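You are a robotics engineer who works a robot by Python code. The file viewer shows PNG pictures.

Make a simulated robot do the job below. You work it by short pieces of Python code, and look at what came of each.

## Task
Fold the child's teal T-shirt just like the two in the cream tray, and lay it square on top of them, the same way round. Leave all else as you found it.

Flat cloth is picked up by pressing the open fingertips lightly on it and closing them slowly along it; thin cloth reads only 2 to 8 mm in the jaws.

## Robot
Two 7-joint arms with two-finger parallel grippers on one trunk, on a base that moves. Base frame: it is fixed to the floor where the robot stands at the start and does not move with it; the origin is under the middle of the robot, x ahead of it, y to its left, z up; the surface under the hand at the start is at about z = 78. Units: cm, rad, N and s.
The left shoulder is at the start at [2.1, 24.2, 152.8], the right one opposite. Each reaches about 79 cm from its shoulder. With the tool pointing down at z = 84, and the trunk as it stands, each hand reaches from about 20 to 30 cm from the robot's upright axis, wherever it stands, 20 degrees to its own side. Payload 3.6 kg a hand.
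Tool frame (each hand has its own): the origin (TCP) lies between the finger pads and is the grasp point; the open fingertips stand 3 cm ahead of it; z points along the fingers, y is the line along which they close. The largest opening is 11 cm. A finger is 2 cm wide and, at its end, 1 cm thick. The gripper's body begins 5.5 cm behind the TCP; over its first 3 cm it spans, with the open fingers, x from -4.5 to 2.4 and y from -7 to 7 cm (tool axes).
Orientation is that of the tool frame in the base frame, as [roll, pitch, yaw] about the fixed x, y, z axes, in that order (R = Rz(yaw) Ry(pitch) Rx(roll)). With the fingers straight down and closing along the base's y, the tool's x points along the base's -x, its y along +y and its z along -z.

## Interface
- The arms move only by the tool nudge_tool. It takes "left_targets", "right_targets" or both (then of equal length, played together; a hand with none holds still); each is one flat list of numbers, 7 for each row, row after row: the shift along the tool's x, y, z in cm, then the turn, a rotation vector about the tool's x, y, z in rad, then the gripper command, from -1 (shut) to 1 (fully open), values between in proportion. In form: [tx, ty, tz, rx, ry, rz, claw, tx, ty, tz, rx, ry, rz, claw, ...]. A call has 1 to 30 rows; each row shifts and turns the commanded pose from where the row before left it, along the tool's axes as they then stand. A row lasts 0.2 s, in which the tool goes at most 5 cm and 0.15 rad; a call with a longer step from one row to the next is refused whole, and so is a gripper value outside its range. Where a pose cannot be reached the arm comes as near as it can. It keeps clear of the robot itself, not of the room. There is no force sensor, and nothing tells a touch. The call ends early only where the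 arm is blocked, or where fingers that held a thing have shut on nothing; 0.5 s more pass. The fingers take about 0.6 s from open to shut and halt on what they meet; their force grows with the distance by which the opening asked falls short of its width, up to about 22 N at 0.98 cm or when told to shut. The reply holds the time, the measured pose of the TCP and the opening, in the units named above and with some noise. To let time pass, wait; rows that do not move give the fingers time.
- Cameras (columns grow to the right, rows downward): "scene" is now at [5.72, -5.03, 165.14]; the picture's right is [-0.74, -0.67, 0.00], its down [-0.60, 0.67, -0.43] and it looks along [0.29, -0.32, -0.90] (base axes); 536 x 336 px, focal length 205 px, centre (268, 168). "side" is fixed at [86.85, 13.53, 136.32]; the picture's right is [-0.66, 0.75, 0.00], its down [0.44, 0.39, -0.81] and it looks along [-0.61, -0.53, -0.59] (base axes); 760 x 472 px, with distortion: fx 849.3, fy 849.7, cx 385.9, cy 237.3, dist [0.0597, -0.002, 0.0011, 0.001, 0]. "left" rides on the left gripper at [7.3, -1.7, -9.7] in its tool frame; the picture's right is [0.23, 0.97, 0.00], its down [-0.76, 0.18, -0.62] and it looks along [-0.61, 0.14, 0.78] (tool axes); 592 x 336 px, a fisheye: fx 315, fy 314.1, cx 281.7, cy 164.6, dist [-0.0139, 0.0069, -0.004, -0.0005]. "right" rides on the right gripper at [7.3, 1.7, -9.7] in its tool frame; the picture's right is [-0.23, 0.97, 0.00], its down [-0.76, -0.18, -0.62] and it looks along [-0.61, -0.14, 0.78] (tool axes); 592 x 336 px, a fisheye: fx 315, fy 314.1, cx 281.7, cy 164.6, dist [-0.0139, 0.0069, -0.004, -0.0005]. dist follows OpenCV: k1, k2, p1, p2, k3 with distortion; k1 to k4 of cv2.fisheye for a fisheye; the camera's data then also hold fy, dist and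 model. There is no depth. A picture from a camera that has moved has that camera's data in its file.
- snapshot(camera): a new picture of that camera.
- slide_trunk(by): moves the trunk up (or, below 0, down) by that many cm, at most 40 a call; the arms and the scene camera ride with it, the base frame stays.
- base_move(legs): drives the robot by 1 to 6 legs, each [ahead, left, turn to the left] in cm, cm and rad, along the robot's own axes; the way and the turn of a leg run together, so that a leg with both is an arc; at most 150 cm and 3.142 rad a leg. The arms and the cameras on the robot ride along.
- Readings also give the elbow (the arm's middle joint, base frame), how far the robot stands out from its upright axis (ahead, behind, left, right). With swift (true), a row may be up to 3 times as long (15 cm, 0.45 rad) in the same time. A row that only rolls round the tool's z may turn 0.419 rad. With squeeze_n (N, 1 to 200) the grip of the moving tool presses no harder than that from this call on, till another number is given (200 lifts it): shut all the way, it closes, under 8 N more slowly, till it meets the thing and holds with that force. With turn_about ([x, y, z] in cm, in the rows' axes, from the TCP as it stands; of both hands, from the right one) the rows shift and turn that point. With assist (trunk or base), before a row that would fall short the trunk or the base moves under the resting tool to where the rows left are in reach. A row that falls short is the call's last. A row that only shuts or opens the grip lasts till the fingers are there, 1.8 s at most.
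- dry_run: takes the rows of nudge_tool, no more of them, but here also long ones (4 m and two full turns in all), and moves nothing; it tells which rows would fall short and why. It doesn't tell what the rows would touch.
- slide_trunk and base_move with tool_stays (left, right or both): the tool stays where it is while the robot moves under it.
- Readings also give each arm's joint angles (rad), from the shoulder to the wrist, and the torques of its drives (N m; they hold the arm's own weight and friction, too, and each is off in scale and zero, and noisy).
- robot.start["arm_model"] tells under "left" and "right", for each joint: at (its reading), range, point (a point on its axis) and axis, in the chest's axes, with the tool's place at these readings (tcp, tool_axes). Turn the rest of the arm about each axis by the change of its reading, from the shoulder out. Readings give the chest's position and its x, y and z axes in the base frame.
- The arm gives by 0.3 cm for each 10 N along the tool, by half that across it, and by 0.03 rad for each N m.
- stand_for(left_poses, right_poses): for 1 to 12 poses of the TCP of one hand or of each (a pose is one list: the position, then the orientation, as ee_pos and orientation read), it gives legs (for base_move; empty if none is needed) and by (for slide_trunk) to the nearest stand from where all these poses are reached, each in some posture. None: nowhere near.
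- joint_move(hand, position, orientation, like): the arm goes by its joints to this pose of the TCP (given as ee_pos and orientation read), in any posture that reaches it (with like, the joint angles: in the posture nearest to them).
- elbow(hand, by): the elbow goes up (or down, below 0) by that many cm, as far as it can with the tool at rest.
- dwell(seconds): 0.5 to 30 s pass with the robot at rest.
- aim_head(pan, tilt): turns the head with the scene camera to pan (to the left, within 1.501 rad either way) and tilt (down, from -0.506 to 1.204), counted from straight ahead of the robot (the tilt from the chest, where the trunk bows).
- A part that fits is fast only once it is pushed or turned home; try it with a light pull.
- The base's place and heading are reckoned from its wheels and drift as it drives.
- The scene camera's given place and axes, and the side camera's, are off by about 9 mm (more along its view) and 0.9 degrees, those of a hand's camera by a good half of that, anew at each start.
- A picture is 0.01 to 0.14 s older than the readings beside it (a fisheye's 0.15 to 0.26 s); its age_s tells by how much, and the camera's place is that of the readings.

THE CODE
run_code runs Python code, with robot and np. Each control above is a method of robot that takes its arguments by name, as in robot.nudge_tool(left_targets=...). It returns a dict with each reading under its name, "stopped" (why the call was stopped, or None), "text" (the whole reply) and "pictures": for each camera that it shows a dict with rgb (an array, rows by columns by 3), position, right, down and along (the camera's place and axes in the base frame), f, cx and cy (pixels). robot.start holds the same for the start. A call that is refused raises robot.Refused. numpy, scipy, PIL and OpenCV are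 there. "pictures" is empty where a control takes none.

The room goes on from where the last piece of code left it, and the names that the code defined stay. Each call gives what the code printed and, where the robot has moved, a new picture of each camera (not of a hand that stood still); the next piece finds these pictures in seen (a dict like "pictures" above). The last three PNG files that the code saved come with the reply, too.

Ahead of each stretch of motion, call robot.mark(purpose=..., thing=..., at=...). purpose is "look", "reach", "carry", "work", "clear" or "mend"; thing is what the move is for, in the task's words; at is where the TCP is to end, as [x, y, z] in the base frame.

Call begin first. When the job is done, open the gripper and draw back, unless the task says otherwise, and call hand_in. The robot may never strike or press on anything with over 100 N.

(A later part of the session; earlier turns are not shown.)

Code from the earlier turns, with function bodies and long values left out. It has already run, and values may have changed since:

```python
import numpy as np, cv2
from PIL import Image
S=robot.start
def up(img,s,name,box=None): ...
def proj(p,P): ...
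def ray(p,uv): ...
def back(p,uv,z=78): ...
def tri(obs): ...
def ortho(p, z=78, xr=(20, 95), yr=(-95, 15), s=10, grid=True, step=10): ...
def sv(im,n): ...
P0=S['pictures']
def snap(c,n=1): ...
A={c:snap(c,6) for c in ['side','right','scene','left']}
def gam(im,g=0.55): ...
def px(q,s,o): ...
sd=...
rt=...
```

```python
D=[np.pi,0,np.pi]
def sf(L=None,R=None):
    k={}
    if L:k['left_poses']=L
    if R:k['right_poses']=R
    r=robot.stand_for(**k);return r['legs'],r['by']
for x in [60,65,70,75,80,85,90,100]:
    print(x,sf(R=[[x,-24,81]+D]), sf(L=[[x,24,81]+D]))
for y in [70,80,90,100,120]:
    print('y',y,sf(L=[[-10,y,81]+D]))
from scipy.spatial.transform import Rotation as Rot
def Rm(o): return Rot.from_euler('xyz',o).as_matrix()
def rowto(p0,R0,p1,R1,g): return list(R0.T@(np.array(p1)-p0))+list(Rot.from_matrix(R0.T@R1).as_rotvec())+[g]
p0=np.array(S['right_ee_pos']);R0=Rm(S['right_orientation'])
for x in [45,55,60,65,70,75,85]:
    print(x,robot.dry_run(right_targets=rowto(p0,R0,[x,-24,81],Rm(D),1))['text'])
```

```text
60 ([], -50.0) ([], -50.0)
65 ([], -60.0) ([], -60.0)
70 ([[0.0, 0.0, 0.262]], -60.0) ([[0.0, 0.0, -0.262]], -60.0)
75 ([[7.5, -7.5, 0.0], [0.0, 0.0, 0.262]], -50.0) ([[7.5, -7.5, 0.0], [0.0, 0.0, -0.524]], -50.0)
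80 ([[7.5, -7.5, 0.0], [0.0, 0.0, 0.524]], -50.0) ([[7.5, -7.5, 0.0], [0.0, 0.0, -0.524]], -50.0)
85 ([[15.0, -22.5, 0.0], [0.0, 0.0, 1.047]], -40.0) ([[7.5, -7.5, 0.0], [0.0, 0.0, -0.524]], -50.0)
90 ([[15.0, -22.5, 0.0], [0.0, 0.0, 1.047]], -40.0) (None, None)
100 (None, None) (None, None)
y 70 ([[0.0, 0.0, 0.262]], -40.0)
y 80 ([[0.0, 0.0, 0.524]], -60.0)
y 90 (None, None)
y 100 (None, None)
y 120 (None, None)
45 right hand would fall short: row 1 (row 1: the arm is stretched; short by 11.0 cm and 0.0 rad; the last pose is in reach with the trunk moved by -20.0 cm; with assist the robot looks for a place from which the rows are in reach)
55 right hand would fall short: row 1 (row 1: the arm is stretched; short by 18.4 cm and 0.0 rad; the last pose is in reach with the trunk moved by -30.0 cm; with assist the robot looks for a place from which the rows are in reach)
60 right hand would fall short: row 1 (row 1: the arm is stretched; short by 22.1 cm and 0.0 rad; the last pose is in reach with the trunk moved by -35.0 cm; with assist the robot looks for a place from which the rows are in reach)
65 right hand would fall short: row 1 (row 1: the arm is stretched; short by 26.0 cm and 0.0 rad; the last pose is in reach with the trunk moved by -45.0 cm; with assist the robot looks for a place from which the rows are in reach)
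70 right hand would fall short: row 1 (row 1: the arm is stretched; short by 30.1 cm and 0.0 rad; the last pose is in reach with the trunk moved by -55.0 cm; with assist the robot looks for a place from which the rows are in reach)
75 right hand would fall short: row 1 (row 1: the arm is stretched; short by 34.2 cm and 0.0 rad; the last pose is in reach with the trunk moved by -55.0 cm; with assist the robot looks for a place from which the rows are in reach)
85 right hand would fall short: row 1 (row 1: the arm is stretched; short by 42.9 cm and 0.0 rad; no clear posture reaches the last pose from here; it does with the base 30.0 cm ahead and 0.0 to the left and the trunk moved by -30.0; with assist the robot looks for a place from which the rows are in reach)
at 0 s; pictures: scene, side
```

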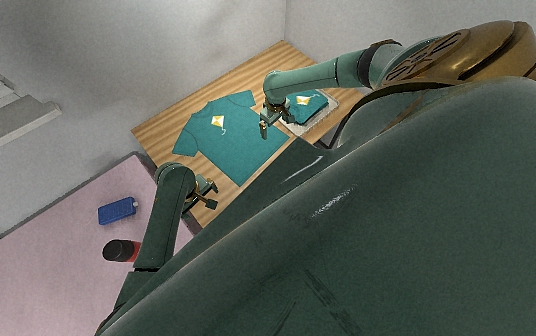

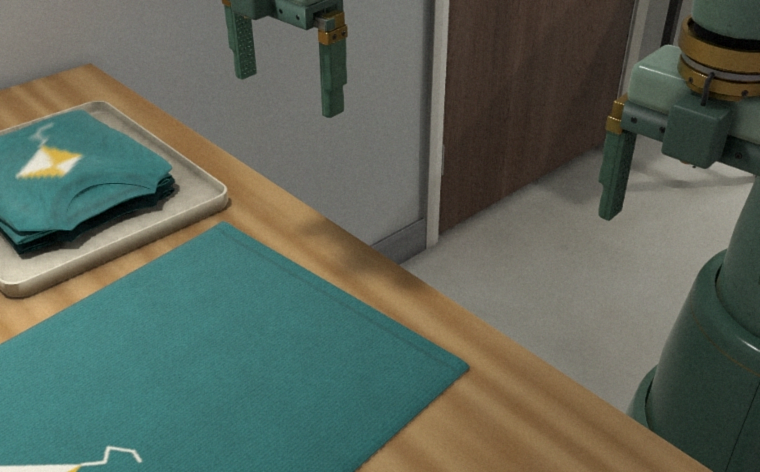

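```python
p=A['side']
for uv in [(724,252),(690,285),(668,330),(658,370),(632,405),(755,180),(728,235)]:
    d=ray(p,uv);t=-(p['position'][:2]@d[:2])/(d[:2]@d[:2]);X=p['position']+t*d;print(uv,X.round(1),np.hypot(*X[:2]).round(1))
print('flask top',tri([(A['scene'],px((350,752),3,(0,0))),(A['left'],(488,232))]))
print('icepack cap',tri([(A['scene'],px((405,612),3,(0,0))),(A['left'],(343,217))]))
for n,q in dict(hemL=(720,943),hemR=(1022,645),pitL=(470,722),cuffBL=(445,765),cuffTL=(310,740),neckL=(433,505),neckR=(528,435),cuffTR=(783,357),cuffBR=(817,447),pitR=(778,463),tFL=(62,603),tFR=(978,55)).items():
    print(n,back(A['scene'],px(q,6,(120,30))).round(1))
print('L hemL',back(A['left'],(136,24)).round(1),'cuffB',back(A['left'],(163,202)).round(1),'pit',back(A['left'],(142,204)).round(1))
print('side hemL',back(A['side'],(470,368)).round(1),'R hemL',back(A['right'],(473,1)).round(1))
AM=S['arm_model']
def rotv(a,t):
    K=np.array([[0,-a[2],a[1]],[a[2],0,-a[0]],[-a[1],a[0],0]]);return np.eye(3)+np.sin(t)*K+(1-np.cos(t))*K@K
MD={h:dict(at=np.array(AM[h]['at']),rng=np.array(AM[h]['range']),pt=np.array(AM[h]['point']),ax=np.array([np.array(a)/np.linalg.norm(a) for a in AM[h]['axis']]),tcp=np.array(AM[h]['tcp']),R=np.array(AM[h]['tool_axes']).T) for h in AM}
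def fk(h,q):
    m=MD[h];R=np.eye(3);t=np.zeros(3);pts=[];axs=[]
    for i in range(7):
        pts.append(R@m['pt'][i]+t);axs.append(R@m['ax'][i])
        Ri=rotv(m['ax'][i],q[i]-m['at'][i]);t=t+R@(m['pt'][i]-Ri@m['pt'][i]);R=R@Ri
    return R@m['tcp']+t,R@m['R'],np.array(pts),np.array(axs)
for h in MD:
    m=MD[h];print(h,np.linalg.norm(m['pt'][3]-m['pt'][1]),np.linalg.norm(m['pt'][5]-m['pt'][3]),np.linalg.norm(m['tcp']-m['pt'][5]))
    a=fk(h,np.zeros(7));print(a[0].round(1),a[1].round(2),a[2].round(1),a[3].round(2))
Dy=lambda a:[np.pi,0,np.pi+a]
for a in (0,0.5):
  print(sf(L=[[39.3,-21.5,81]+D],R=[[73,-13,81]+Dy(a)]))
```

```text
(724, 252) [ 2.5 -9.2 76.9] 9.5
(690, 285) [  3.5 -11.5  71.3] 12.1
(668, 330) [  3.9 -12.6  63.8] 13.2
(658, 370) [  3.9 -12.5  56.9] 13.1
(632, 405) [  4.9 -14.4  49.8] 15.2
(755, 180) [ 2.2 -8.3 86.8] 8.6
(728, 235) [ 2.5 -9.3 79.3] 9.6
flask top (array([46.43182342, 25.08168387, 92.00934064]), [array([-0.1, -0.2]), array([ 0.3, -0.4])])
icepack cap (array([71.95338513, 18.36455836, 67.682135  ]), [array([-0.1,  1.3]), array([-2.4,  1.6])])
hemL [ 37.1 -20.6  78. ]
hemR [ 37.3 -56.7  78. ]
pitL [ 66.2 -20.4  78. ]
cuffBL [ 64.5 -16.4  78. ]
cuffTL [ 74.5 -10.5  78. ]
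neckL [ 86.4 -32.7  78. ]
neckR [ 86.4 -43.9  78. ]
cuffTR [ 75.6 -66.9  78. ]
cuffBR [ 65.4 -60.9  78. ]
pitR [ 66.7 -57.1  78. ]
tFL [101.6  -4.4  78. ]
tFR [  91.8 -115.1   78. ]
L hemL [ 36.9 -19.9  78. ] cuffB [ 64.6 -15.8  78. ] pit [ 66.1 -19.6  78. ]
side hemL [ 37.6 -19.1  78. ] R hemL [ 37.1 -19.7  78. ]
left 31.340398848770256 28.94030753119254 19.00018947273948
[  2.   24.2 -79. ] [[-1.  0.  0.]
 [ 0.  1. -0.]
 [-0. -0. -1.]] [[  2.   17.4   0. ]
 [  2.   24.2   0. ]
 [  2.   24.2  -9.3]
 [  4.9  24.2 -31.2]
 [  2.   24.2 -40.4]
 [  2.   24.2 -60. ]
 [  2.   24.2 -65.5]] [[ 0.   -1.    0.  ]
 [ 1.    0.    0.  ]
 [-0.    0.    1.  ]
 [ 0.   -1.    0.  ]
 [-0.    0.    1.  ]
 [-0.   -0.87  0.5 ]
 [-0.    0.    1.  ]]
right 31.334827269349994 28.945075574266518 19.000305260705677
[  2.  -24.1 -79. ] [[-1. -0.  0.]
 [-0.  1. -0.]
 [-0. -0. -1.]] [[  2.  -17.3   0. ]
 [  1.9 -24.1   0. ]
 [  2.  -24.1  -9.3]
 [  4.9 -24.1 -31.2]
 [  2.  -24.1 -40.4]
 [  2.  -24.1 -60. ]
 [  2.  -24.1 -65.5]] [[ 0.   -1.    0.  ]
 [-1.    0.   -0.  ]
 [ 0.   -0.   -1.  ]
 [ 0.   -1.    0.  ]
 [ 0.   -0.   -1.  ]
 [ 0.   -0.87 -0.5 ]
 [ 0.   -0.   -1.  ]]
([[7.5, -7.5, 0.0]], -50.0)
([[7.5, -7.5, 0.0]], -50.0)
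at 0 s; pictures: scene, side
```

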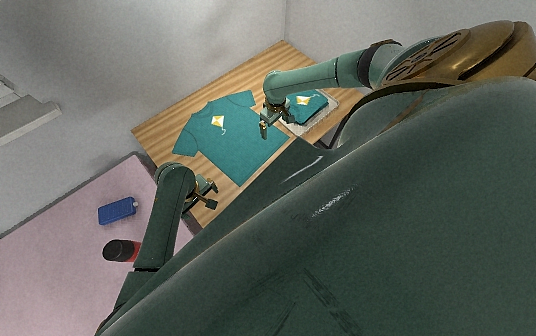

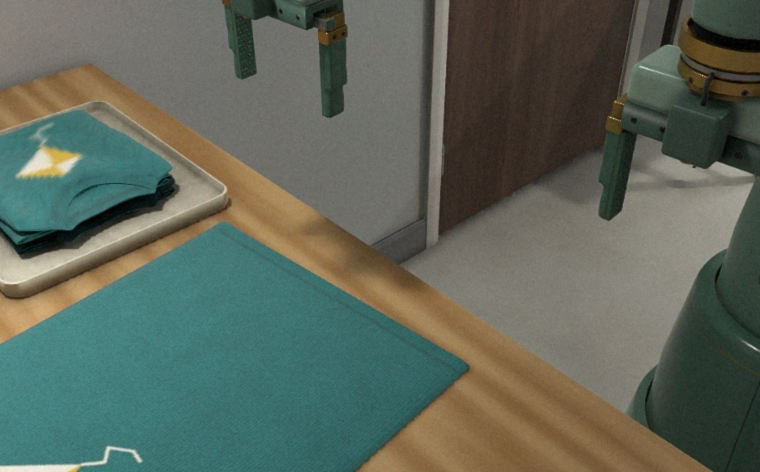

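```python
ST=dict(S)
def upd(r,show=True):
    global ST
    for k,v in r.items():
        if k not in('pictures','text'): ST[k]=v
    if show:
        print('t',r.get('t'),'stopped',r.get('stopped'))
        for h in('left','right'):
            print(' ',h,ST[h+'_ee_pos'],ST[h+'_orientation'],'w',ST[h+'_grip_width'],'q',ST[h+'_joint angles'],'elb',ST[h+'_elbow'])
        print('  base',ST['robot x, y, heading'],'chest',ST['chest position'],ST['chest axes'][0],'out',ST['stands out'],'trunk',ST['trunk travel left (down, up)'])
    return r
def leg_to(x,y,th):
    bx,by,bt=ST['robot x, y, heading'];d=rotv([0,0,1],-bt)[:2,:2]@np.array([x-bx,y-by]);t=th-bt
    if abs(t)>1e-4:
        V=np.array([[np.sin(t)/t,-(1-np.cos(t))/t],[(1-np.cos(t))/t,np.sin(t)/t]]);d=np.linalg.solve(V,d)
    return [float(d[0]),float(d[1]),float(t)]
robot.mark(purpose='reach',thing="teal T-shirt: left hem corner and left cuff",at=[39.3,-22.5,81])
r=upd(robot.base_move(legs=[leg_to(10,-27,np.radians(35))]))
if not r['stopped']:
    r=upd(robot.slide_trunk(by=-32,tool_stays='both'))
```

```text
t 4.0 stopped None
  left [39.94, -10.56, 102.05] [3.138, -0.007, -2.538] w 11.01 q [0.435, -0.101, -0.969, 1.178, 0.881, -1.84, 1.51] elb [12.61, -2.21, 125.49]
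  right [63.98, -41.19, 101.94] [3.135, -0.002, -2.539] w 11.01 q [0.553, 0.983, -1.127, 1.347, 1.47, -1.215, 0.691] elb [48.1, -59.5, 136.81]
  base [9.68, -27.17, 0.598] chest [9.77, -26.88, 152.8] [0.8252, 0.5648, -0.0038] out [43.0, 28.0, 30.0, 56.0] trunk [-64.1, 12.2]
t 5.8 stopped None
  left [39.89, -10.51, 102.04] [3.138, -0.007, -2.536] w 11.01 q [0.4, -0.127, -0.843, 1.482, 1.07, -2.321, 1.749] elb [12.39, -2.99, 116.51]
  right [64.0, -41.15, 102.07] [3.134, -0.003, -2.541] w 11.01 q [0.632, 1.164, -1.091, 1.635, 1.593, -1.401, 0.853] elb [48.8, -62.81, 133.0]
  base [9.68, -27.17, 0.598] chest [10.02, -26.59, 144.19] [0.8251, 0.5648, -0.0141] out [43.0, 28.0, 30.0, 59.0] trunk [-55.6, 20.7]
at 6 s; pictures: scene, right, left, side
```

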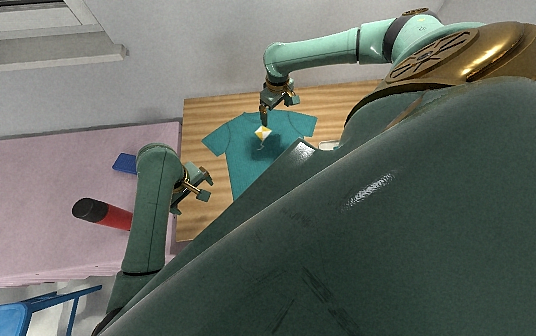

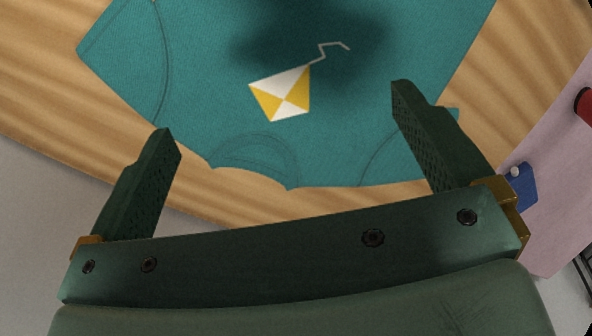

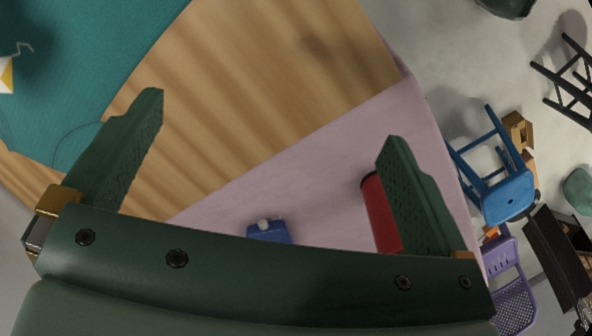

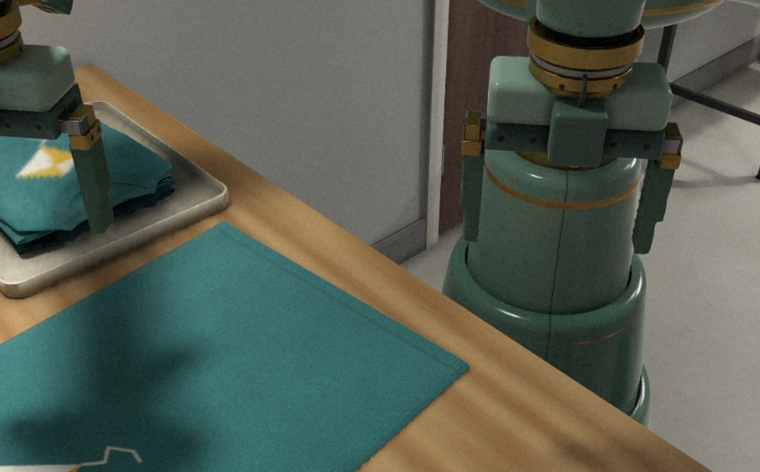

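```python
print(r['text'])
P1={c:snap(c,3) for c in ['right','left','scene']}
sv(ortho(P1['right'],xr=(55,100),yr=(-75,0),s=16,step=5),'a.png')
sv(ortho(P1['scene'],xr=(15,105),yr=(-90,30)),'b.png')
def chestT(st=None):
    st=st or ST
    return np.array(st['chest position']),np.array(st['chest axes']).T
def ik(h,p,R,q0,cp,cR,it=60):
    m=MD[h];pl=cR.T@(np.array(p)-cp);Rl=cR.T@R;q=np.array(q0,float)
    for i in range(it):
        t,Rt,pts,axs=fk(h,q);e=np.r_[pl-t,30*Rot.from_matrix(Rl@Rt.T).as_rotvec()]
        if np.linalg.norm(e)<0.02:break
        J=np.vstack([np.cross(axs,t-pts).T,30*axs.T]);dq=J.T@np.linalg.solve(J@J.T+4*np.eye(6),e)
        dq*=min(1,.3/np.abs(dq).max());q=np.clip(q+dq,m['rng'][:,0]+.02,m['rng'][:,1]-.02)
    return q,np.linalg.norm(e),cp+cR@pts[3]
def cur(h): return np.array(ST[h+'_ee_pos']),Rm(ST[h+'_orientation'])
def Rdown(yaw=0,pitch=0,roll=0):
    # yaw about base z; pitch>0: fingers lean toward the yawed +x; roll>0: fingers lean toward yawed +y
    return rotv([0,0,1],yaw)@rotv([0,1,0],-pitch)@rotv([1,0,0],roll)@Rm(D)
def dry1(h,p,R):
    p0,R0=cur(h);return robot.dry_run(**{h+'_targets':rowto(p0,R0,p,R,1)})['text']
for yaw in (0,np.pi):
    print(dry1('left',[39.3,-22.5,81],Rdown(yaw)));print(dry1('right',[72.3,-14,81],Rdown(yaw)))
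```

```text
t: 5.8
left_ee_pos: [39.89, -10.51, 102.04]
left_orientation: [3.138, -0.007, -2.536]
left_grip_width: 11.01
left_joint angles: [0.4, -0.127, -0.843, 1.482, 1.07, -2.321, 1.749]
left_joint torques: [8.89, -7.33, 0.77, 5.39, 0.04, -0.02, 0.04]
left_elbow: [12.39, -2.99, 116.51]
left hand out of reach, approached as far as the arm can: row 1
right_ee_pos: [64.0, -41.15, 102.07]
right_orientation: [3.134, -0.003, -2.541]
right_grip_width: 11.01
right_joint angles: [0.632, 1.164, -1.091, 1.635, 1.593, -1.401, 0.853]
right_joint torques: [9.82, 8.61, 5.89, 2.0, 0.07, -0.01, -0.01]
right_elbow: [48.8, -62.81, 133.0]
trunk travel left (down, up): [-55.6, 20.7]
robot x, y, heading: [9.68, -27.17, 0.598]
stands out: [43.0, 28.0, 30.0, 59.0]
chest position: [10.02, -26.59, 144.19]
chest axes: [[0.8251, 0.5648, -0.0141], [-0.5649, 0.8252, 0.0003], [0.0118, 0.0077, 0.9999]]
head pan, tilt: [-0.836, 1.121]
left hand would fall short: row 1 (row 1: the arm would meet the robot's body; short by 7.3 cm and 0.175 rad; the last pose is in reach with the trunk moved by -15.0 cm; with assist the robot looks for a place from which the rows are in reach)
right hand would fall short: row 1 (row 1: the arm is stretched; short by 13.9 cm and 0.244 rad; the last pose is in reach with the trunk moved by -25.0 cm; with assist the robot looks for a place from which the rows are in reach)
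left hand would fall short: row 1 (row 1: the arm would meet the robot's body; short by 11.1 cm and 1.169 rad; the last pose is in reach with the trunk moved by -10.0 cm; with assist the robot looks for a place from which the rows are in reach)
right hand would fall short: row 1 (row 1: the arm is stretched; short by 13.9 cm and 0.995 rad; the last pose is in reach with the trunk moved by -25.0 cm; with assist the robot looks for a place from which the rows are in reach)
at 6 s; pictures: scene, side, a.png, b.png
```

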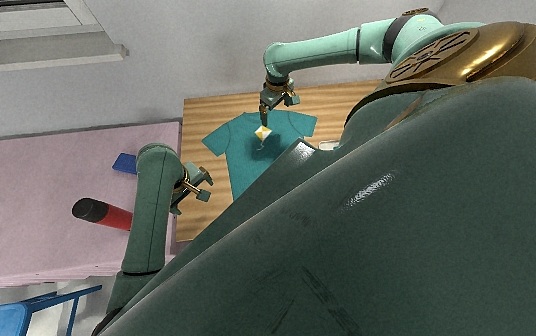

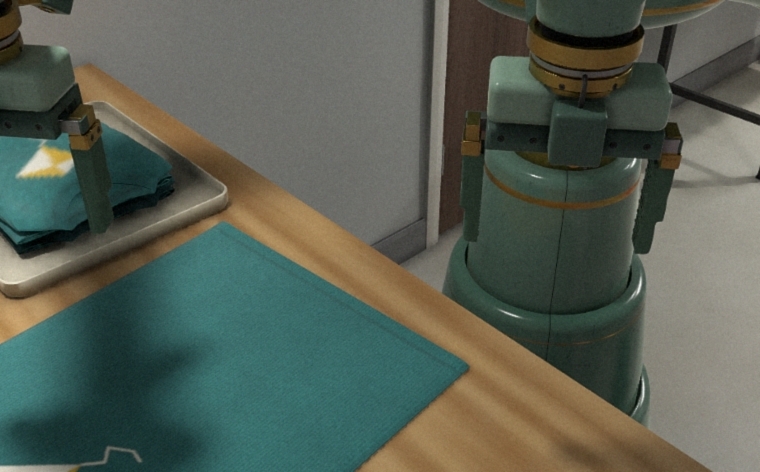

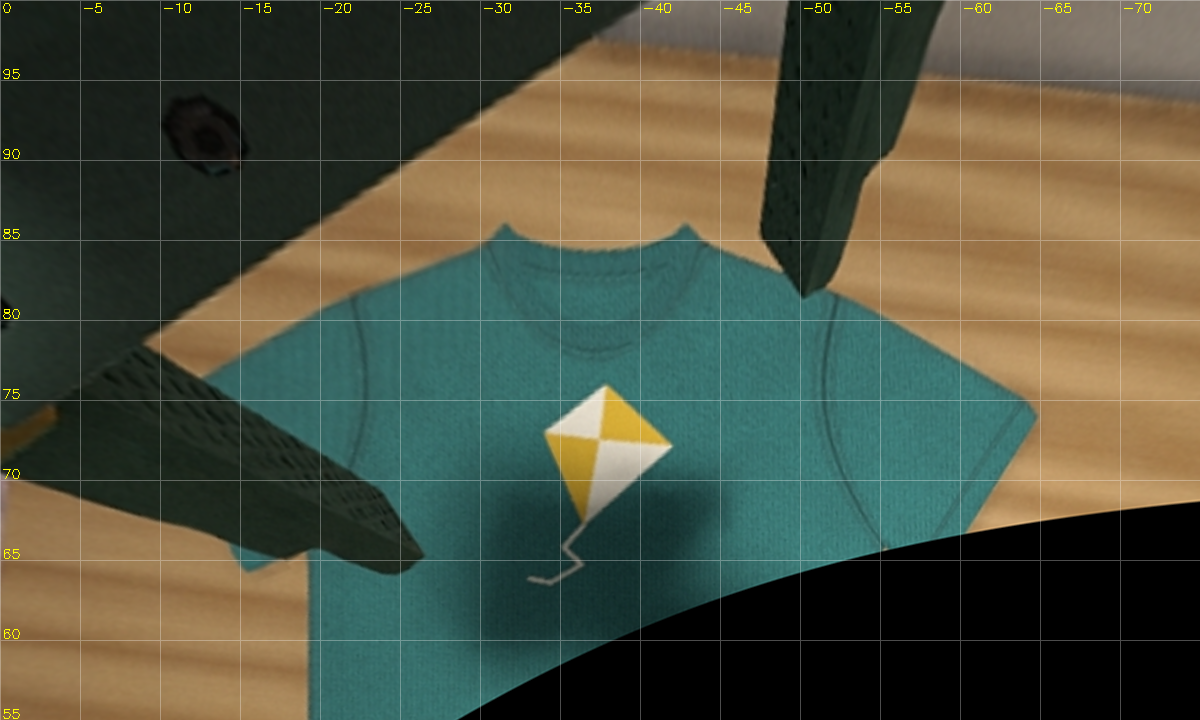

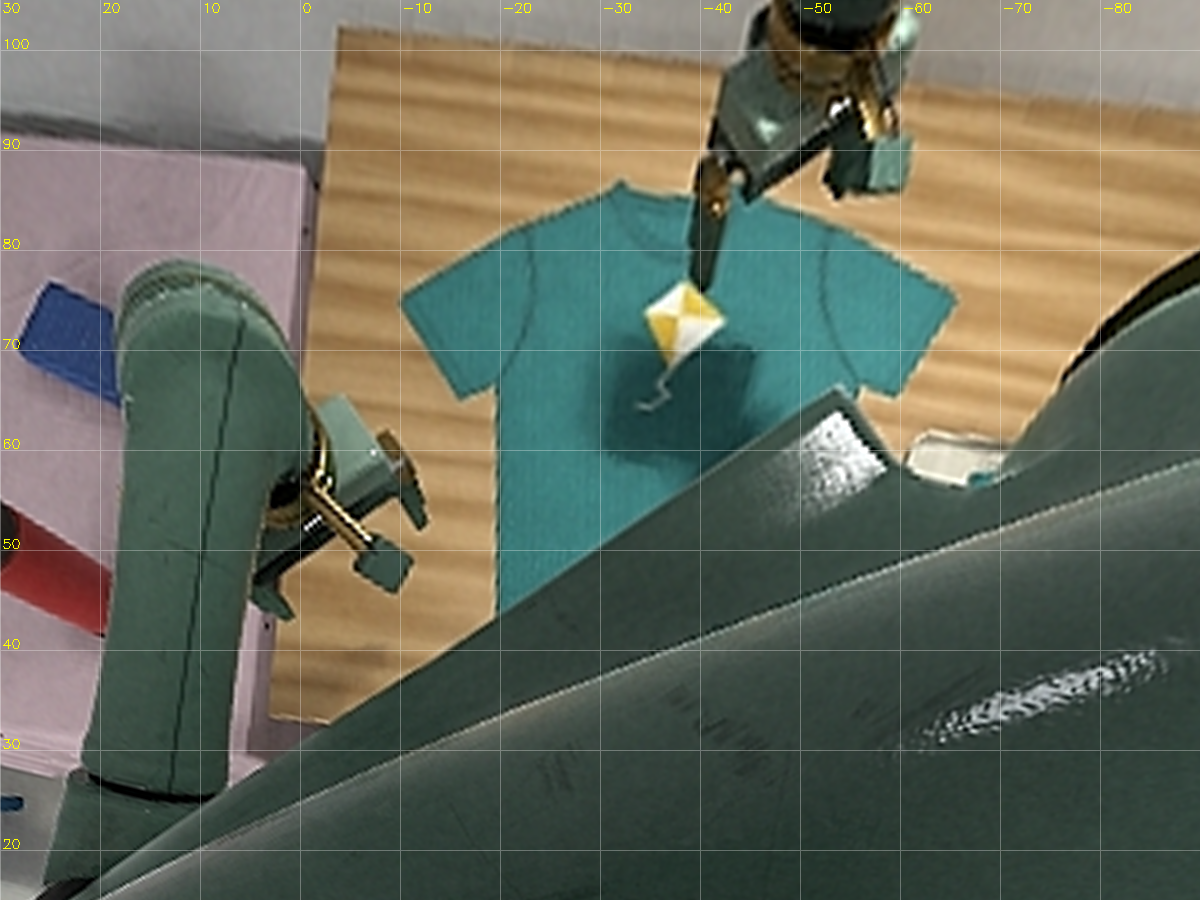

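```python
def swivels(h,p,R,cp,cR,q0,n=60,seed=0):
    rs=np.random.RandomState(seed);out=[]
    for i in range(n):
        q,e,el=ik(h,p,R,np.array(q0)+rs.randn(7)*[.6,.6,.6,.2,.6,.3,.6],cp,cR)
        if e<.1 and q[5]*q0[5]>0: out.append((el,q))
    out.sort(key=lambda a:a[0][2]);return out
cp,cR=chestT()
print('now');o=swivels('left',*cur('left'),cp,cR,ST['left_joint angles'])
for el,q in o[::5]:print(el.round(1),q.round(2))
cp2=cp+np.array([1.2,.8,-29]);
print('grasp L');o=swivels('left',[39.3,-22.5,81],Rdown(0),cp2,cR,[.6,1,-1.3,1.3,1.4,-1.4,1.4])
for el,q in o[::5]:print(el.round(1),(cR.T@(el-cp2)).round(1),q.round(2))
print('grasp R');o=swivels('right',[72.3,-14,81],Rdown(0),cp2,cR,ST['right_joint angles'])
for el,q in o[::5]:print(el.round(1),(cR.T@(el-cp2)).round(1),q.round(2))
```

```text
now
[ 11.7  -7.1 116.1] [ 0.29 -0.24 -0.69  1.48  0.88 -2.35  1.6 ]
[ 11.8  -6.5 116.1] [ 0.31 -0.22 -0.71  1.48  0.91 -2.35  1.62]
[ 12.   -5.5 116.2] [ 0.33 -0.19 -0.75  1.48  0.96 -2.35  1.66]
[ 11.5  -9.2 116.2] [ 0.25 -0.3  -0.61  1.48  0.76 -2.34  1.51]
[ 11.5 -10.3 116.3] [ 0.22 -0.33 -0.57  1.48  0.7  -2.33  1.46]
[ 11.5 -10.8 116.4] [ 0.21 -0.35 -0.55  1.48  0.67 -2.33  1.43]
[ 12.5  -2.8 116.6] [ 0.41 -0.12 -0.85  1.48  1.08 -2.32  1.75]
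[ 11.5 -11.9 116.7] [ 0.19 -0.38 -0.51  1.48  0.6  -2.31  1.38]
[ 12.6  -2.2 116.7] [ 0.42 -0.11 -0.88  1.48  1.1  -2.3   1.77]
[ 13.1  -0.7 117.1] [ 0.47 -0.07 -0.94  1.48  1.16 -2.27  1.81]
[ 14.1   2.2 118.5] [ 0.57 -0.01 -1.08  1.48  1.26 -2.19  1.88]
[ 14.6   3.2 119.1] [ 0.61  0.01 -1.13  1.48  1.3  -2.15  1.9 ]
grasp L
[15.9 -9.4 89.1] [ 13.5  10.9 -25.9] [ 0.37 -0.36 -1.03  1.58  1.42 -2.84  1.8 ]
[16.8 -7.7 89.4] [ 15.1  11.8 -25.5] [ 0.43 -0.33 -1.08  1.58  1.48 -2.79  1.84]
[16.8 -7.6 89.5] [ 15.3  11.9 -25.5] [ 0.43 -0.32 -1.08  1.58  1.48 -2.79  1.84]
[19.  -4.  90.9] [ 19.   13.6 -24. ] [ 0.58 -0.26 -1.21  1.58  1.56 -2.61  1.86]
[20.9 -1.3 92.9] [ 22.2  14.7 -22. ] [ 0.72 -0.22 -1.33  1.58  1.61 -2.44  1.86]
[22.4  0.4 94.8] [ 24.3  15.3 -20. ] [ 0.83 -0.2  -1.42  1.58  1.64 -2.3   1.85]
[23.1  1.1 95.9] [ 25.3  15.5 -19. ] [ 0.88 -0.19 -1.46  1.58  1.66 -2.23  1.84]
[23.9  1.9 97.1] [ 26.3  15.6 -17.7] [ 0.94 -0.18 -1.51  1.58  1.67 -2.15  1.83]
[ 25.8   3.1 100.6] [ 28.5  15.6 -14.2] [ 1.09 -0.18 -1.64  1.58  1.72 -1.95  1.81]
[ 27.6   3.5 104.9] [30.2 14.9 -9.9] [ 1.25 -0.21 -1.79  1.58  1.77 -1.72  1.77]
grasp R
[ 49.  -31.1  98.1] [ 28.4 -25.7 -16.7] [ 0.92  0.06 -0.12  0.84  0.88 -2.16  1.4 ]
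[ 50.7 -33.2  98.9] [ 28.6 -28.4 -15.9] [ 0.94  0.17 -0.39  0.84  1.13 -2.1   1.49]
[ 52.8 -35.4 101. ] [ 29.1 -31.5 -13.8] [ 1.03  0.3  -0.77  0.84  1.43 -1.96  1.55]
[ 53.3 -35.8 101.6] [ 29.3 -32.  -13.1] [ 1.06  0.33 -0.87  0.84  1.49 -1.92  1.55]
[ 53.9 -36.2 102.6] [ 29.5 -32.7 -12.1] [ 1.1   0.36 -1.    0.84  1.58 -1.86  1.56]
[ 54.2 -36.4 103.1] [ 29.6 -33.  -11.7] [ 1.12  0.37 -1.06  0.84  1.61 -1.83  1.56]
[ 54.6 -36.6 103.9] [ 29.8 -33.4 -10.8] [ 1.16  0.39 -1.16  0.84  1.68 -1.78  1.55]
[ 54.8 -36.6 104.4] [ 30.  -33.6 -10.4] [ 1.18  0.39 -1.22  0.84  1.72 -1.75  1.55]
[ 54.9 -36.7 104.8] [ 30.1 -33.7 -10. ] [ 1.2   0.4  -1.27  0.84  1.74 -1.73  1.54]
[ 55.5 -36.7 106.5] [ 30.5 -34.   -8.2] [ 1.28  0.41 -1.48  0.84  1.87 -1.63  1.52]
[ 56.  -36.1 109.3] [ 31.3 -33.8  -5.4] [ 1.41  0.4  -1.81  0.84  2.08 -1.46  1.46]
at 6 s; pictures: none, as the robot has not moved
```

```python
r=upd(robot.elbow(hand='left',by=12))
r=upd(robot.slide_trunk(by=-13))
if not r['stopped']:
    r=upd(robot.slide_trunk(by=-15,tool_stays='both'))
print([l for l in r['text'].split('\n') if 'reach' in l or 'short' in l])
print(dry1('left',[39.3,-22.5,81],Rdown(0)));print(dry1('right',[72.3,-14,81],Rdown(0)))
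```

```text
t 7.4 stopped None
  left [39.89, -10.49, 101.99] [3.136, -0.009, -2.54] w 11.01 q [1.059, 0.084, -1.702, 1.475, 1.559, -1.644, 1.974] elb [20.3, 9.4, 128.21]
  right [64.0, -41.14, 102.02] [3.134, -0.003, -2.541] w 11.01 q [0.63, 1.162, -1.093, 1.63, 1.592, -1.4, 0.852] elb [48.82, -62.71, 133.0]
  base [9.68, -27.17, 0.598] chest [10.01, -26.62, 144.28] [0.8251, 0.5649, -0.014] out [43.0, 28.0, 31.0, 59.0] trunk [-55.6, 20.7]
t 9.6 stopped None
  left [39.83, -10.48, 89.11] [3.136, -0.009, -2.54] w 11.01 q [1.093, 0.096, -1.707, 1.539, 1.546, -1.67, 2.037] elb [21.3, 10.59, 114.81]
  right [63.96, -41.14, 89.06] [3.134, -0.003, -2.541] w 11.01 q [0.546, 1.185, -0.965, 1.695, 1.566, -1.421, 0.871] elb [49.01, -63.1, 119.6]
  base [9.68, -27.17, 0.598] chest [11.27, -25.72, 131.26] [0.8238, 0.5639, -0.0583] out [43.0, 28.0, 31.0, 59.0] trunk [-42.6, 33.7]
t 12.5 stopped None
  left [39.95, -10.49, 89.13] [3.138, -0.007, -2.541] w 11.01 q [1.52, 0.119, -1.627, 1.925, 1.96, -1.913, 2.431] elb [27.32, 15.51, 108.8]
  right [64.01, -41.14, 89.02] [3.134, -0.002, -2.543] w 11.01 q [0.75, 1.534, -0.829, 2.096, 1.916, -1.639, 1.056] elb [50.31, -66.0, 114.21]
  base [9.68, -27.17, 0.598] chest [14.67, -23.42, 116.19] [0.813, 0.5566, -0.171] out [45.0, 28.0, 31.0, 62.0] trunk [-27.6, 48.7]
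[]
every row is in reach
every row is in reach
at 13 s; pictures: scene, right, left, side
```

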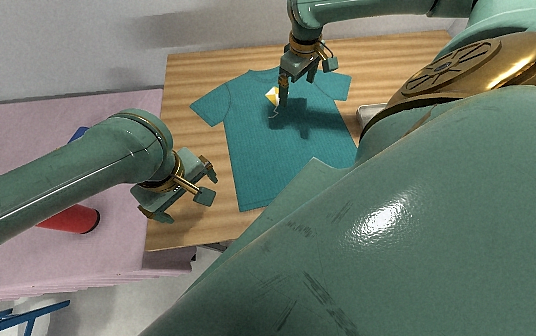

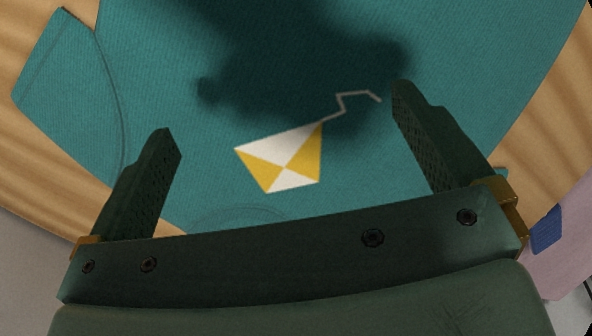

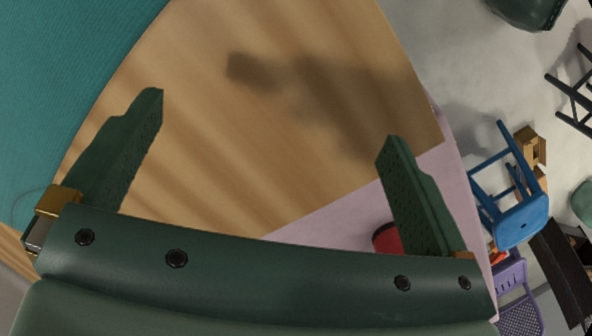

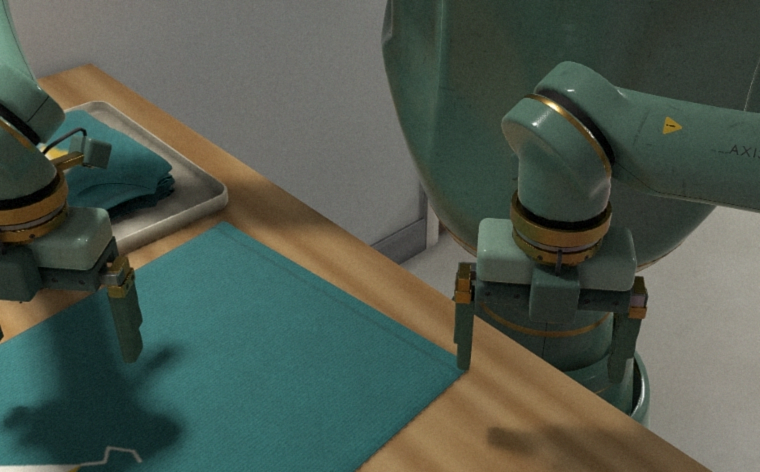

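```python
P2={c:snap(c,3) for c in ['right','left','scene','side']}
cp,cR=chestT()
for uv in [(386,5),(383,50),(391,110),(420,190),(470,255),(640,272),(712,215)]:
    d=ray(P2['side'],uv);o=cR.T@(P2['side']['position']-cp);dl=cR.T@d;t=-(o[:2]@dl[:2])/(dl[:2]@dl[:2]);print(uv,(o+t*dl).round(1))
up(np.hstack([P1['right']['rgb'][30:200,200:400],P2['right']['rgb'][60:230,200:400]]),4,'a.png')
def tipmarks(p,h,w=None):
    t,R=cur(h);w=ST[h+'_grip_width'] if w is None else w
    pts=[t+R@np.array([x,s*(w/2+y),3]) for s in(-1,1) for x in(-1,1) for y in(0,1)]
    return proj(p,np.array(pts))
def draw(im,uvs,s,o=(0,0),col=(255,0,0)):
    for u,v in uvs: cv2.circle(im,(int((u-o[0]+.5)*s),int((v-o[1]+.5)*s)),3,col,-1)
    return im
ims=[]
for h in('left','right'):
    im=cv2.resize(gam(P2[h]['f32'],.6)[60:190,120:450],None,fx=4,fy=4,interpolation=cv2.INTER_CUBIC);ims.append(draw(im,tipmarks(P2[h],h),4,(120,60)))
    print(h,tipmarks(P2[h],h).round(1))
sv(np.vstack(ims),'b.png')
```

```text
(386, 5) [  2.7 -20.  -10.3]
(383, 50) [  2.8 -20.4 -15.3]
(391, 110) [  2.6 -19.8 -23. ]
(420, 190) [  1.4 -16.6 -35.6]
(470, 255) [ -0.  -10.1 -47.8]
(640, 272) [  3.1  10.6 -45.3]
(712, 215) [  5.7  15.6 -32.4]
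left [[166.2 118.3]
 [147.5 115.1]
 [167.9  81.5]
 [147.9  78.4]
 [378.3 159.4]
 [394.4 162.8]
 [393.7 128.4]
 [410.3 132.7]]
right [[182.3 157.8]
 [166.1 161.3]
 [166.8 126.3]
 [150.1 130.7]
 [397.3 117.3]
 [416.3 114.1]
 [395.7  79.8]
 [416.   76.8]]
at 13 s; pictures: a.png, b.png
```

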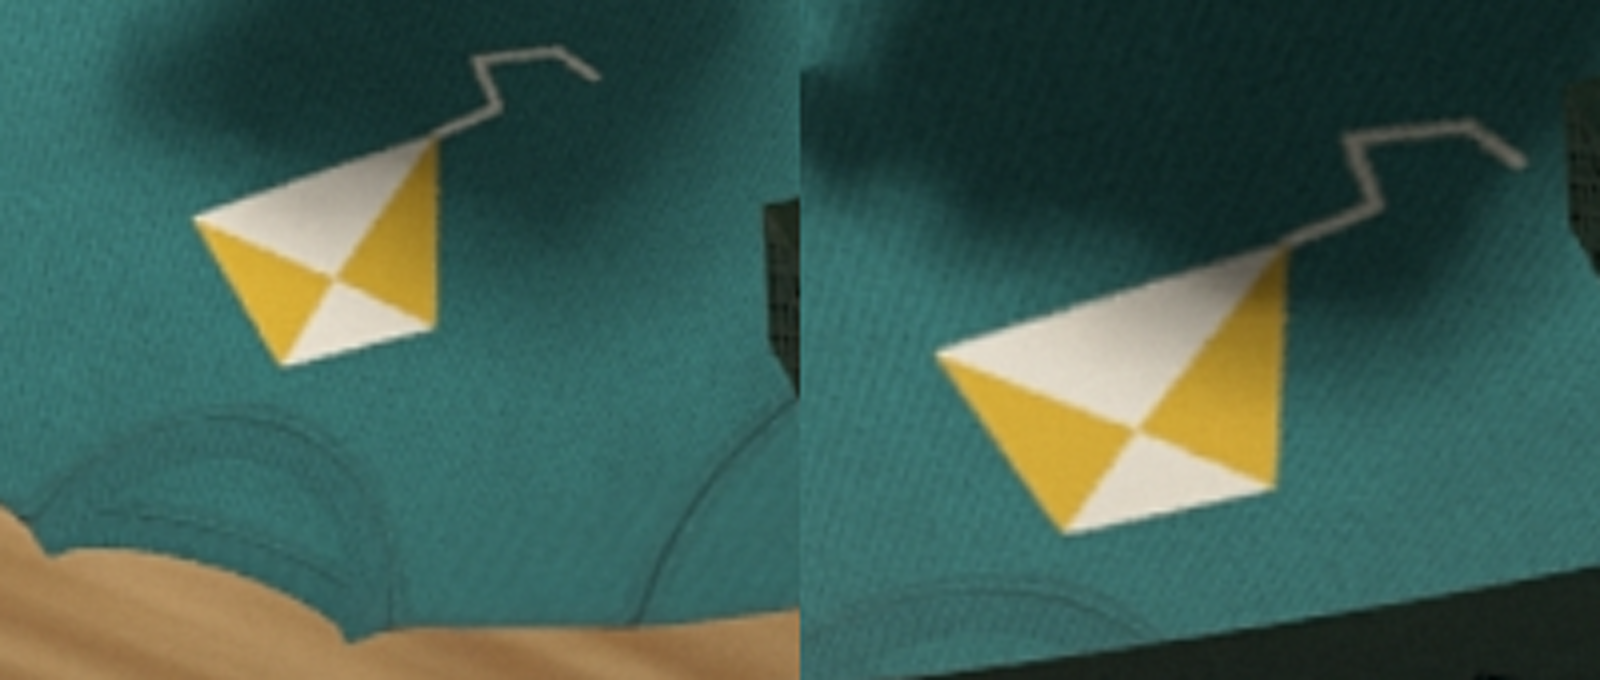

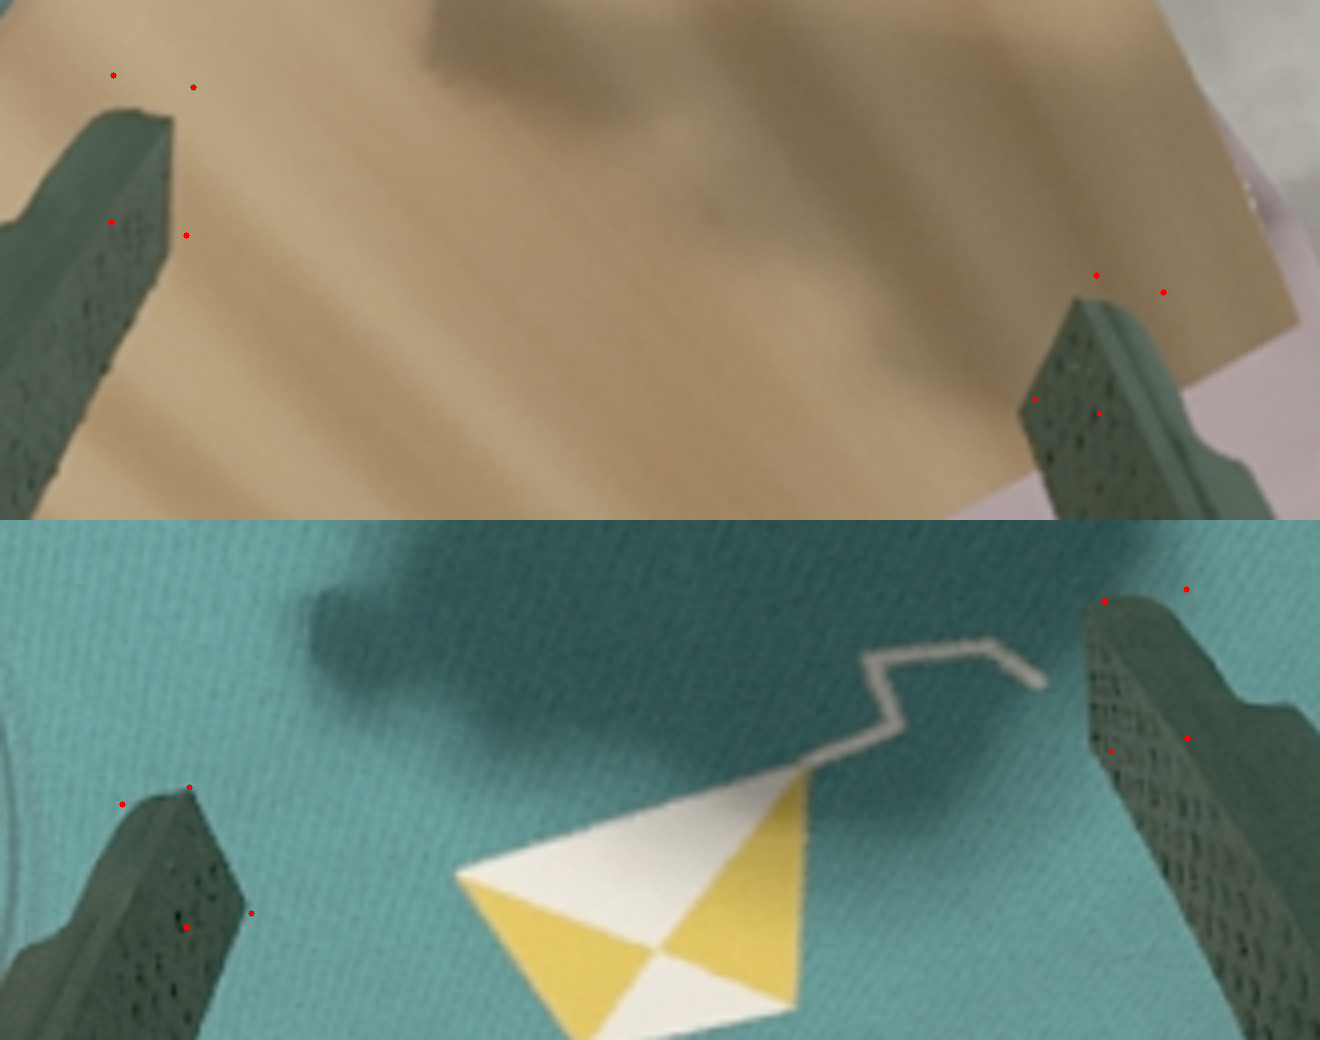

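```python
a=[(195,218),(284,367),(436,327),(335,278),(476,61),(600,78)]
b=[(936,353),(1065,534),(1277,487),(1137,429),(1348,137),(1526,165)]
for u,v in zip(a,b):
    X,e=tri([(P1['right'],px(u,4,(200,30))),(P2['right'],px((v[0]-800,v[1]),4,(200,60)))]);print(X.round(2),e)
from scipy.interpolate import PchipInterpolator
G={'left':1.0,'right':1.0}
def gw(w): return w/5.5-1
def path(h,wps,n,ease=True,ts=None):
    # wps: list of (pos,R,grip); smooth curve from the current pose
    p0,R0=cur(h);P=np.array([p0]+[w[0] for w in wps],float);Rs=[R0]+[w[1] for w in wps];g=np.array([G[h]]+[w[2] for w in wps])
    if ts is None:
        d=[max(np.linalg.norm(P[i+1]-P[i]),30*Rot.from_matrix(Rs[i].T@Rs[i+1]).magnitude(),1e-3) for i in range(len(wps))];ts=np.cumsum(d)
    s=np.r_[0,ts];s=s/s[-1];u=np.arange(1,n+1)/n
    if ease: u=0.6*u+0.4*(0.5-0.5*np.cos(np.pi*u))
    from scipy.spatial.transform import Slerp
    Pi=PchipInterpolator(s,P)(u);Ri=Slerp(s,Rot.from_matrix(Rs))(np.clip(u,0,1)).as_matrix();gi=np.interp(u,s,g)
    return [(Pi[i],Ri[i],float(gi[i])) for i in range(n)]
def rows(h,poses):
    p,R=cur(h);out=[]
    for q,Q,g in poses: out+=rowto(p,R,q,Q,g);p,R=np.array(q),Q
    return [float(x) for x in out]
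def chk(rw):
    a=np.array(rw).reshape(-1,7);return np.linalg.norm(a[:,:3],axis=1).max().round(2),np.linalg.norm(a[:,3:6],axis=1).max().round(3)
def go(L=None,R=None,dry=False,show=True,force=False,**kw):
    k={}
    if L:k['left_targets']=rows('left',L)
    if R:k['right_targets']=rows('right',R)
    t=robot.dry_run(**k)['text']
    if dry or (t!='every row is in reach' and not force):
        print('DRY',{a:chk(b) for a,b in k.items()},t);return None
    r=robot.nudge_tool(**k,**kw)
    if L:G['left']=L[-1][2]
    if R:G['right']=R[-1][2]
    upd(r,show)
    for l in r['text'].split('\n'):
        if ':' not in l or 'row' in l or 'reach' in l: print('  NOTE',l)
    return r
robot.mark(purpose='reach',thing="teal T-shirt: left hem corner and left cuff",at=[39.3,-22.7,81])
L=path('left',[([39.3,-22.7,84],Rdown(0),gw(4.6))],11)
R=path('right',[([72.3,-13.8,84],Rdown(0),gw(4.6))],11)
r=go(L,R)
```

```text
[ 72.21 -41.97  77.86] [array([-0.4, -0.1]), array([0.6, 0.2])]
[ 76.17 -37.77  77.68] [array([-0.6, -0. ]), array([0.7, 0.1])]
[ 73.12 -33.88  77.69] [array([-0.2,  0. ]), array([ 0.3, -0. ])]
[ 72.68 -37.4   77.72] [array([-0.3, -0. ]), array([0.5, 0. ])]
[ 64.93 -36.23  77.47] [array([-0.3,  0.1]), array([ 0.5, -0.1])]
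[ 63.93 -32.89  77.81] [array([-0.5,  0.3]), array([ 0.7, -0.4])]
t 15.4 stopped None
  left [39.3, -22.69, 83.93] [3.14, 0.002, -3.136] w 4.62 q [1.323, -0.225, -1.707, 1.705, 1.791, -1.941, 1.99] elb [30.41, 4.8, 103.49]
  right [72.13, -13.73, 83.91] [-3.136, 0.002, -3.138] w 4.62 q [1.201, 0.517, -1.025, 1.215, 1.705, -2.0, 1.812] elb [58.1, -38.99, 102.72]
  base [9.68, -27.17, 0.598] chest [14.63, -23.43, 116.32] [0.8132, 0.5567, -0.17] out [65.0, 28.0, 30.0, 45.0] trunk [-27.6, 48.7]
at 15 s; pictures: scene, right, left, side
```

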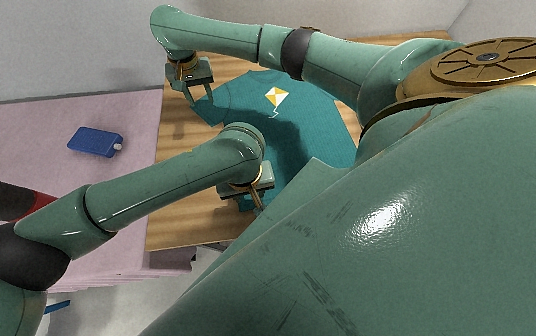

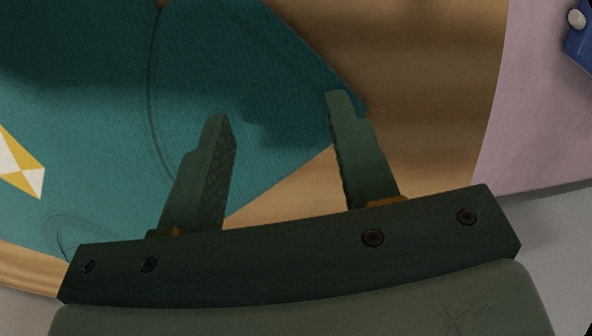

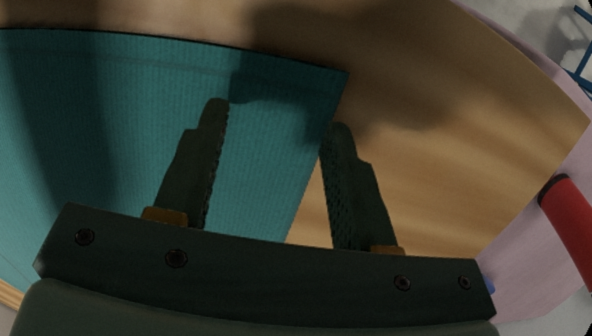

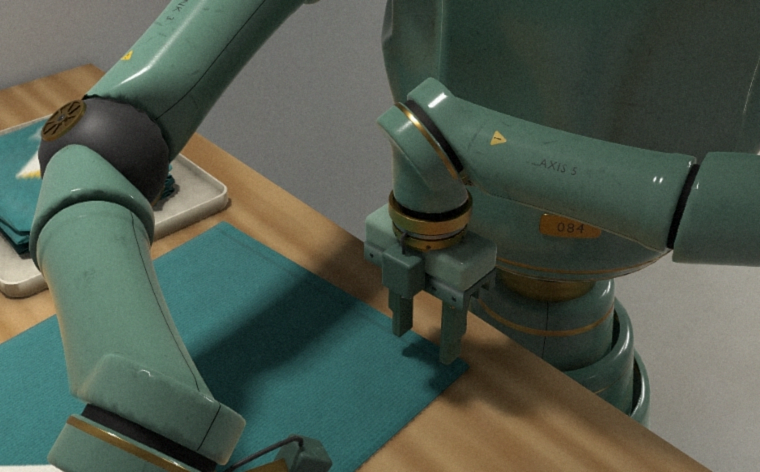

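```python
from scipy.optimize import least_squares
# hand camera shift (tool axes) from the fingertip corners seen above
obs={'left':[(170,255),(173,118),(1019,412),(1076,298)],'right':[(246,903-520),(193,791-520),(1091,746-520),(1086,603-520)]}
CAL={}
for h in obs:
    p=P2[h];R=Rm([3.138,-0.007,-2.541] if h=='left' else [3.134,-0.002,-2.543]);t=np.array([39.95,-10.49,89.13] if h=='left' else [64.01,-41.14,89.02])
    def res(x):
        pts=np.array([t+R@(np.array([a*x[3],s*5.5,3])-x[:3]) for s in(-1,1) for a in(-1,1)])
        return np.r_[(proj(p,pts)-np.array([px(q,4,(120,60)) for q in obs[h]])).ravel(),2*x[:3]]
    o=least_squares(res,[0,0,0,1]);print(h,o.x.round(2),o.fun.round(1));CAL[h]=o.x[:3]
def hsnap(h,n=3):
    p=snap(h,n);p['position']=p['position']+cur(h)[1]@CAL[h];return p
def foot(p,h,z=77.9,t=None,R=None,w=None,half=9,s=36,g=.55):
    t0,R0=cur(h);t=t0 if t is None else np.array(t);R=R0 if R is None else R;w=ST[h+'_grip_width'] if w is None else w
    cx,cy=round(t[0]),round(t[1]);q=dict(p);q['rgb']=gam(p['f32'],g)
    im=ortho(q,z,(cx-half,cx+half),(cy-half,cy+half),s,step=2)
    for sg in(-1,1):
        pts=np.array([t+R@np.array([x,sg*(w/2+y),3]) for x,y in[(-1,0),(1,0),(1,1),(-1,1)]])
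        cv2.polylines(im,[np.int32(np.c_[(cy+half-pts[:,1])*s,(cx+half-pts[:,0])*s])],True,(255,0,0),1)
    return im
P3={h:hsnap(h) for h in('left','right')}
sv(np.hstack([foot(P3[h],h) for h in P3]),'a.png')
r=robot.snapshot(camera='side');print(r.keys())
print(ST['left_joint torques'],ST['right_joint torques'])
```

```text
left [0.28 0.18 0.13 0.93] [-0.1 -0.7  0.3 -0.4 -0.1  0.7 -0.1  0.4  0.6  0.4  0.3]
right [ 0.1   0.15 -0.28  0.94] [ 0.4  0.4 -0.6 -0.6  0.3 -0.5 -0.2  0.7  0.2  0.3 -0.6]
dict_keys(['stopped', 'text', 'taken', 'pictures'])
[8.62, -4.25, 6.32, 2.16, 0.04, -0.01, 0.08] [16.18, 1.87, 5.48, 3.7, -0.05, 0.12, 0.0]
at 15 s; pictures: a.png
```

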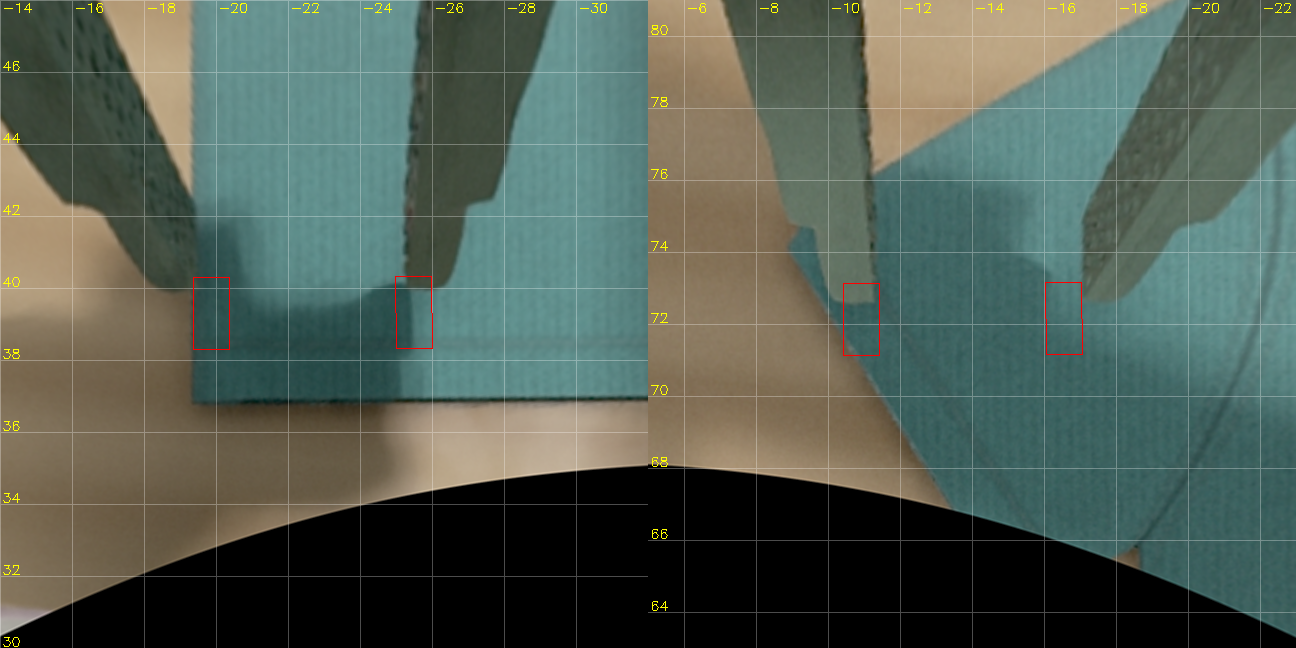

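```python
def jac(h):
    cp,cR=chestT();t,Rt,pts,axs=fk(h,ST[h+'_joint angles']);t=t+Rt[:,2]*3
    return (cR@np.cross(axs,t-pts).T)/100
def fz(h,tau0):
    d=np.array(ST[h+'_joint torques'])-tau0;J=jac(h)
    return round(float(-(J[2]@d)/(J[2]@J[2])),1), (-np.linalg.lstsq(J.T,d,rcond=None)[0]).round(1)
def rel(dl=None,dr=None,gl=None,gr=None,show=False,**kw):
    # lists of base-frame shifts, one for each row
    k={}
    for h,d,g in(('left',dl,gl),('right',dr,gr)):
        if d is None: continue
        R=cur(h)[1];g=[G[h]]*len(d) if g is None else g;rw=[]
        for s,gg in zip(d,g): rw+=[float(x) for x in R.T@np.array(s,float)]+[0,0,0,float(gg)]
        k[h+'_targets']=rw;G[h]=float(g[-1])
    r=upd(robot.nudge_tool(**k,**kw),show)
    if r['stopped']:print('STOPPED',r['stopped'])
    return r
def tq(): return {h:np.array(ST[h+'_joint torques']) for h in('left','right')}
def rep(T): print(ST['t'],[(h,ST[h+'_ee_pos'],ST[h+'_grip_width'],fz(h,T[h])) for h in T])
d=[[0,0,-1.1],[0,0,-.9],[0,0,-.5]]
rel(d,d);T0=tq();rep(T0)
d=[[0,0,-.25],[0,0,-.25]]
rel(d,d);rep(T0)
```

```text
16.5 [('left', [39.33, -22.72, 81.37], 4.62, (-0.0, array([-0., -0., -0.]))), ('right', [72.2, -13.69, 81.46], 4.62, (-0.0, array([-0., -0., -0.])))]
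17.2 [('left', [39.32, -22.7, 81.24], 4.61, (6.9, array([-1.1,  2.1,  8.8]))), ('right', [72.13, -13.71, 81.12], 4.61, (4.0, array([-3.3, -3.8,  7.6])))]
at 17 s; pictures: scene, right, left, side
```

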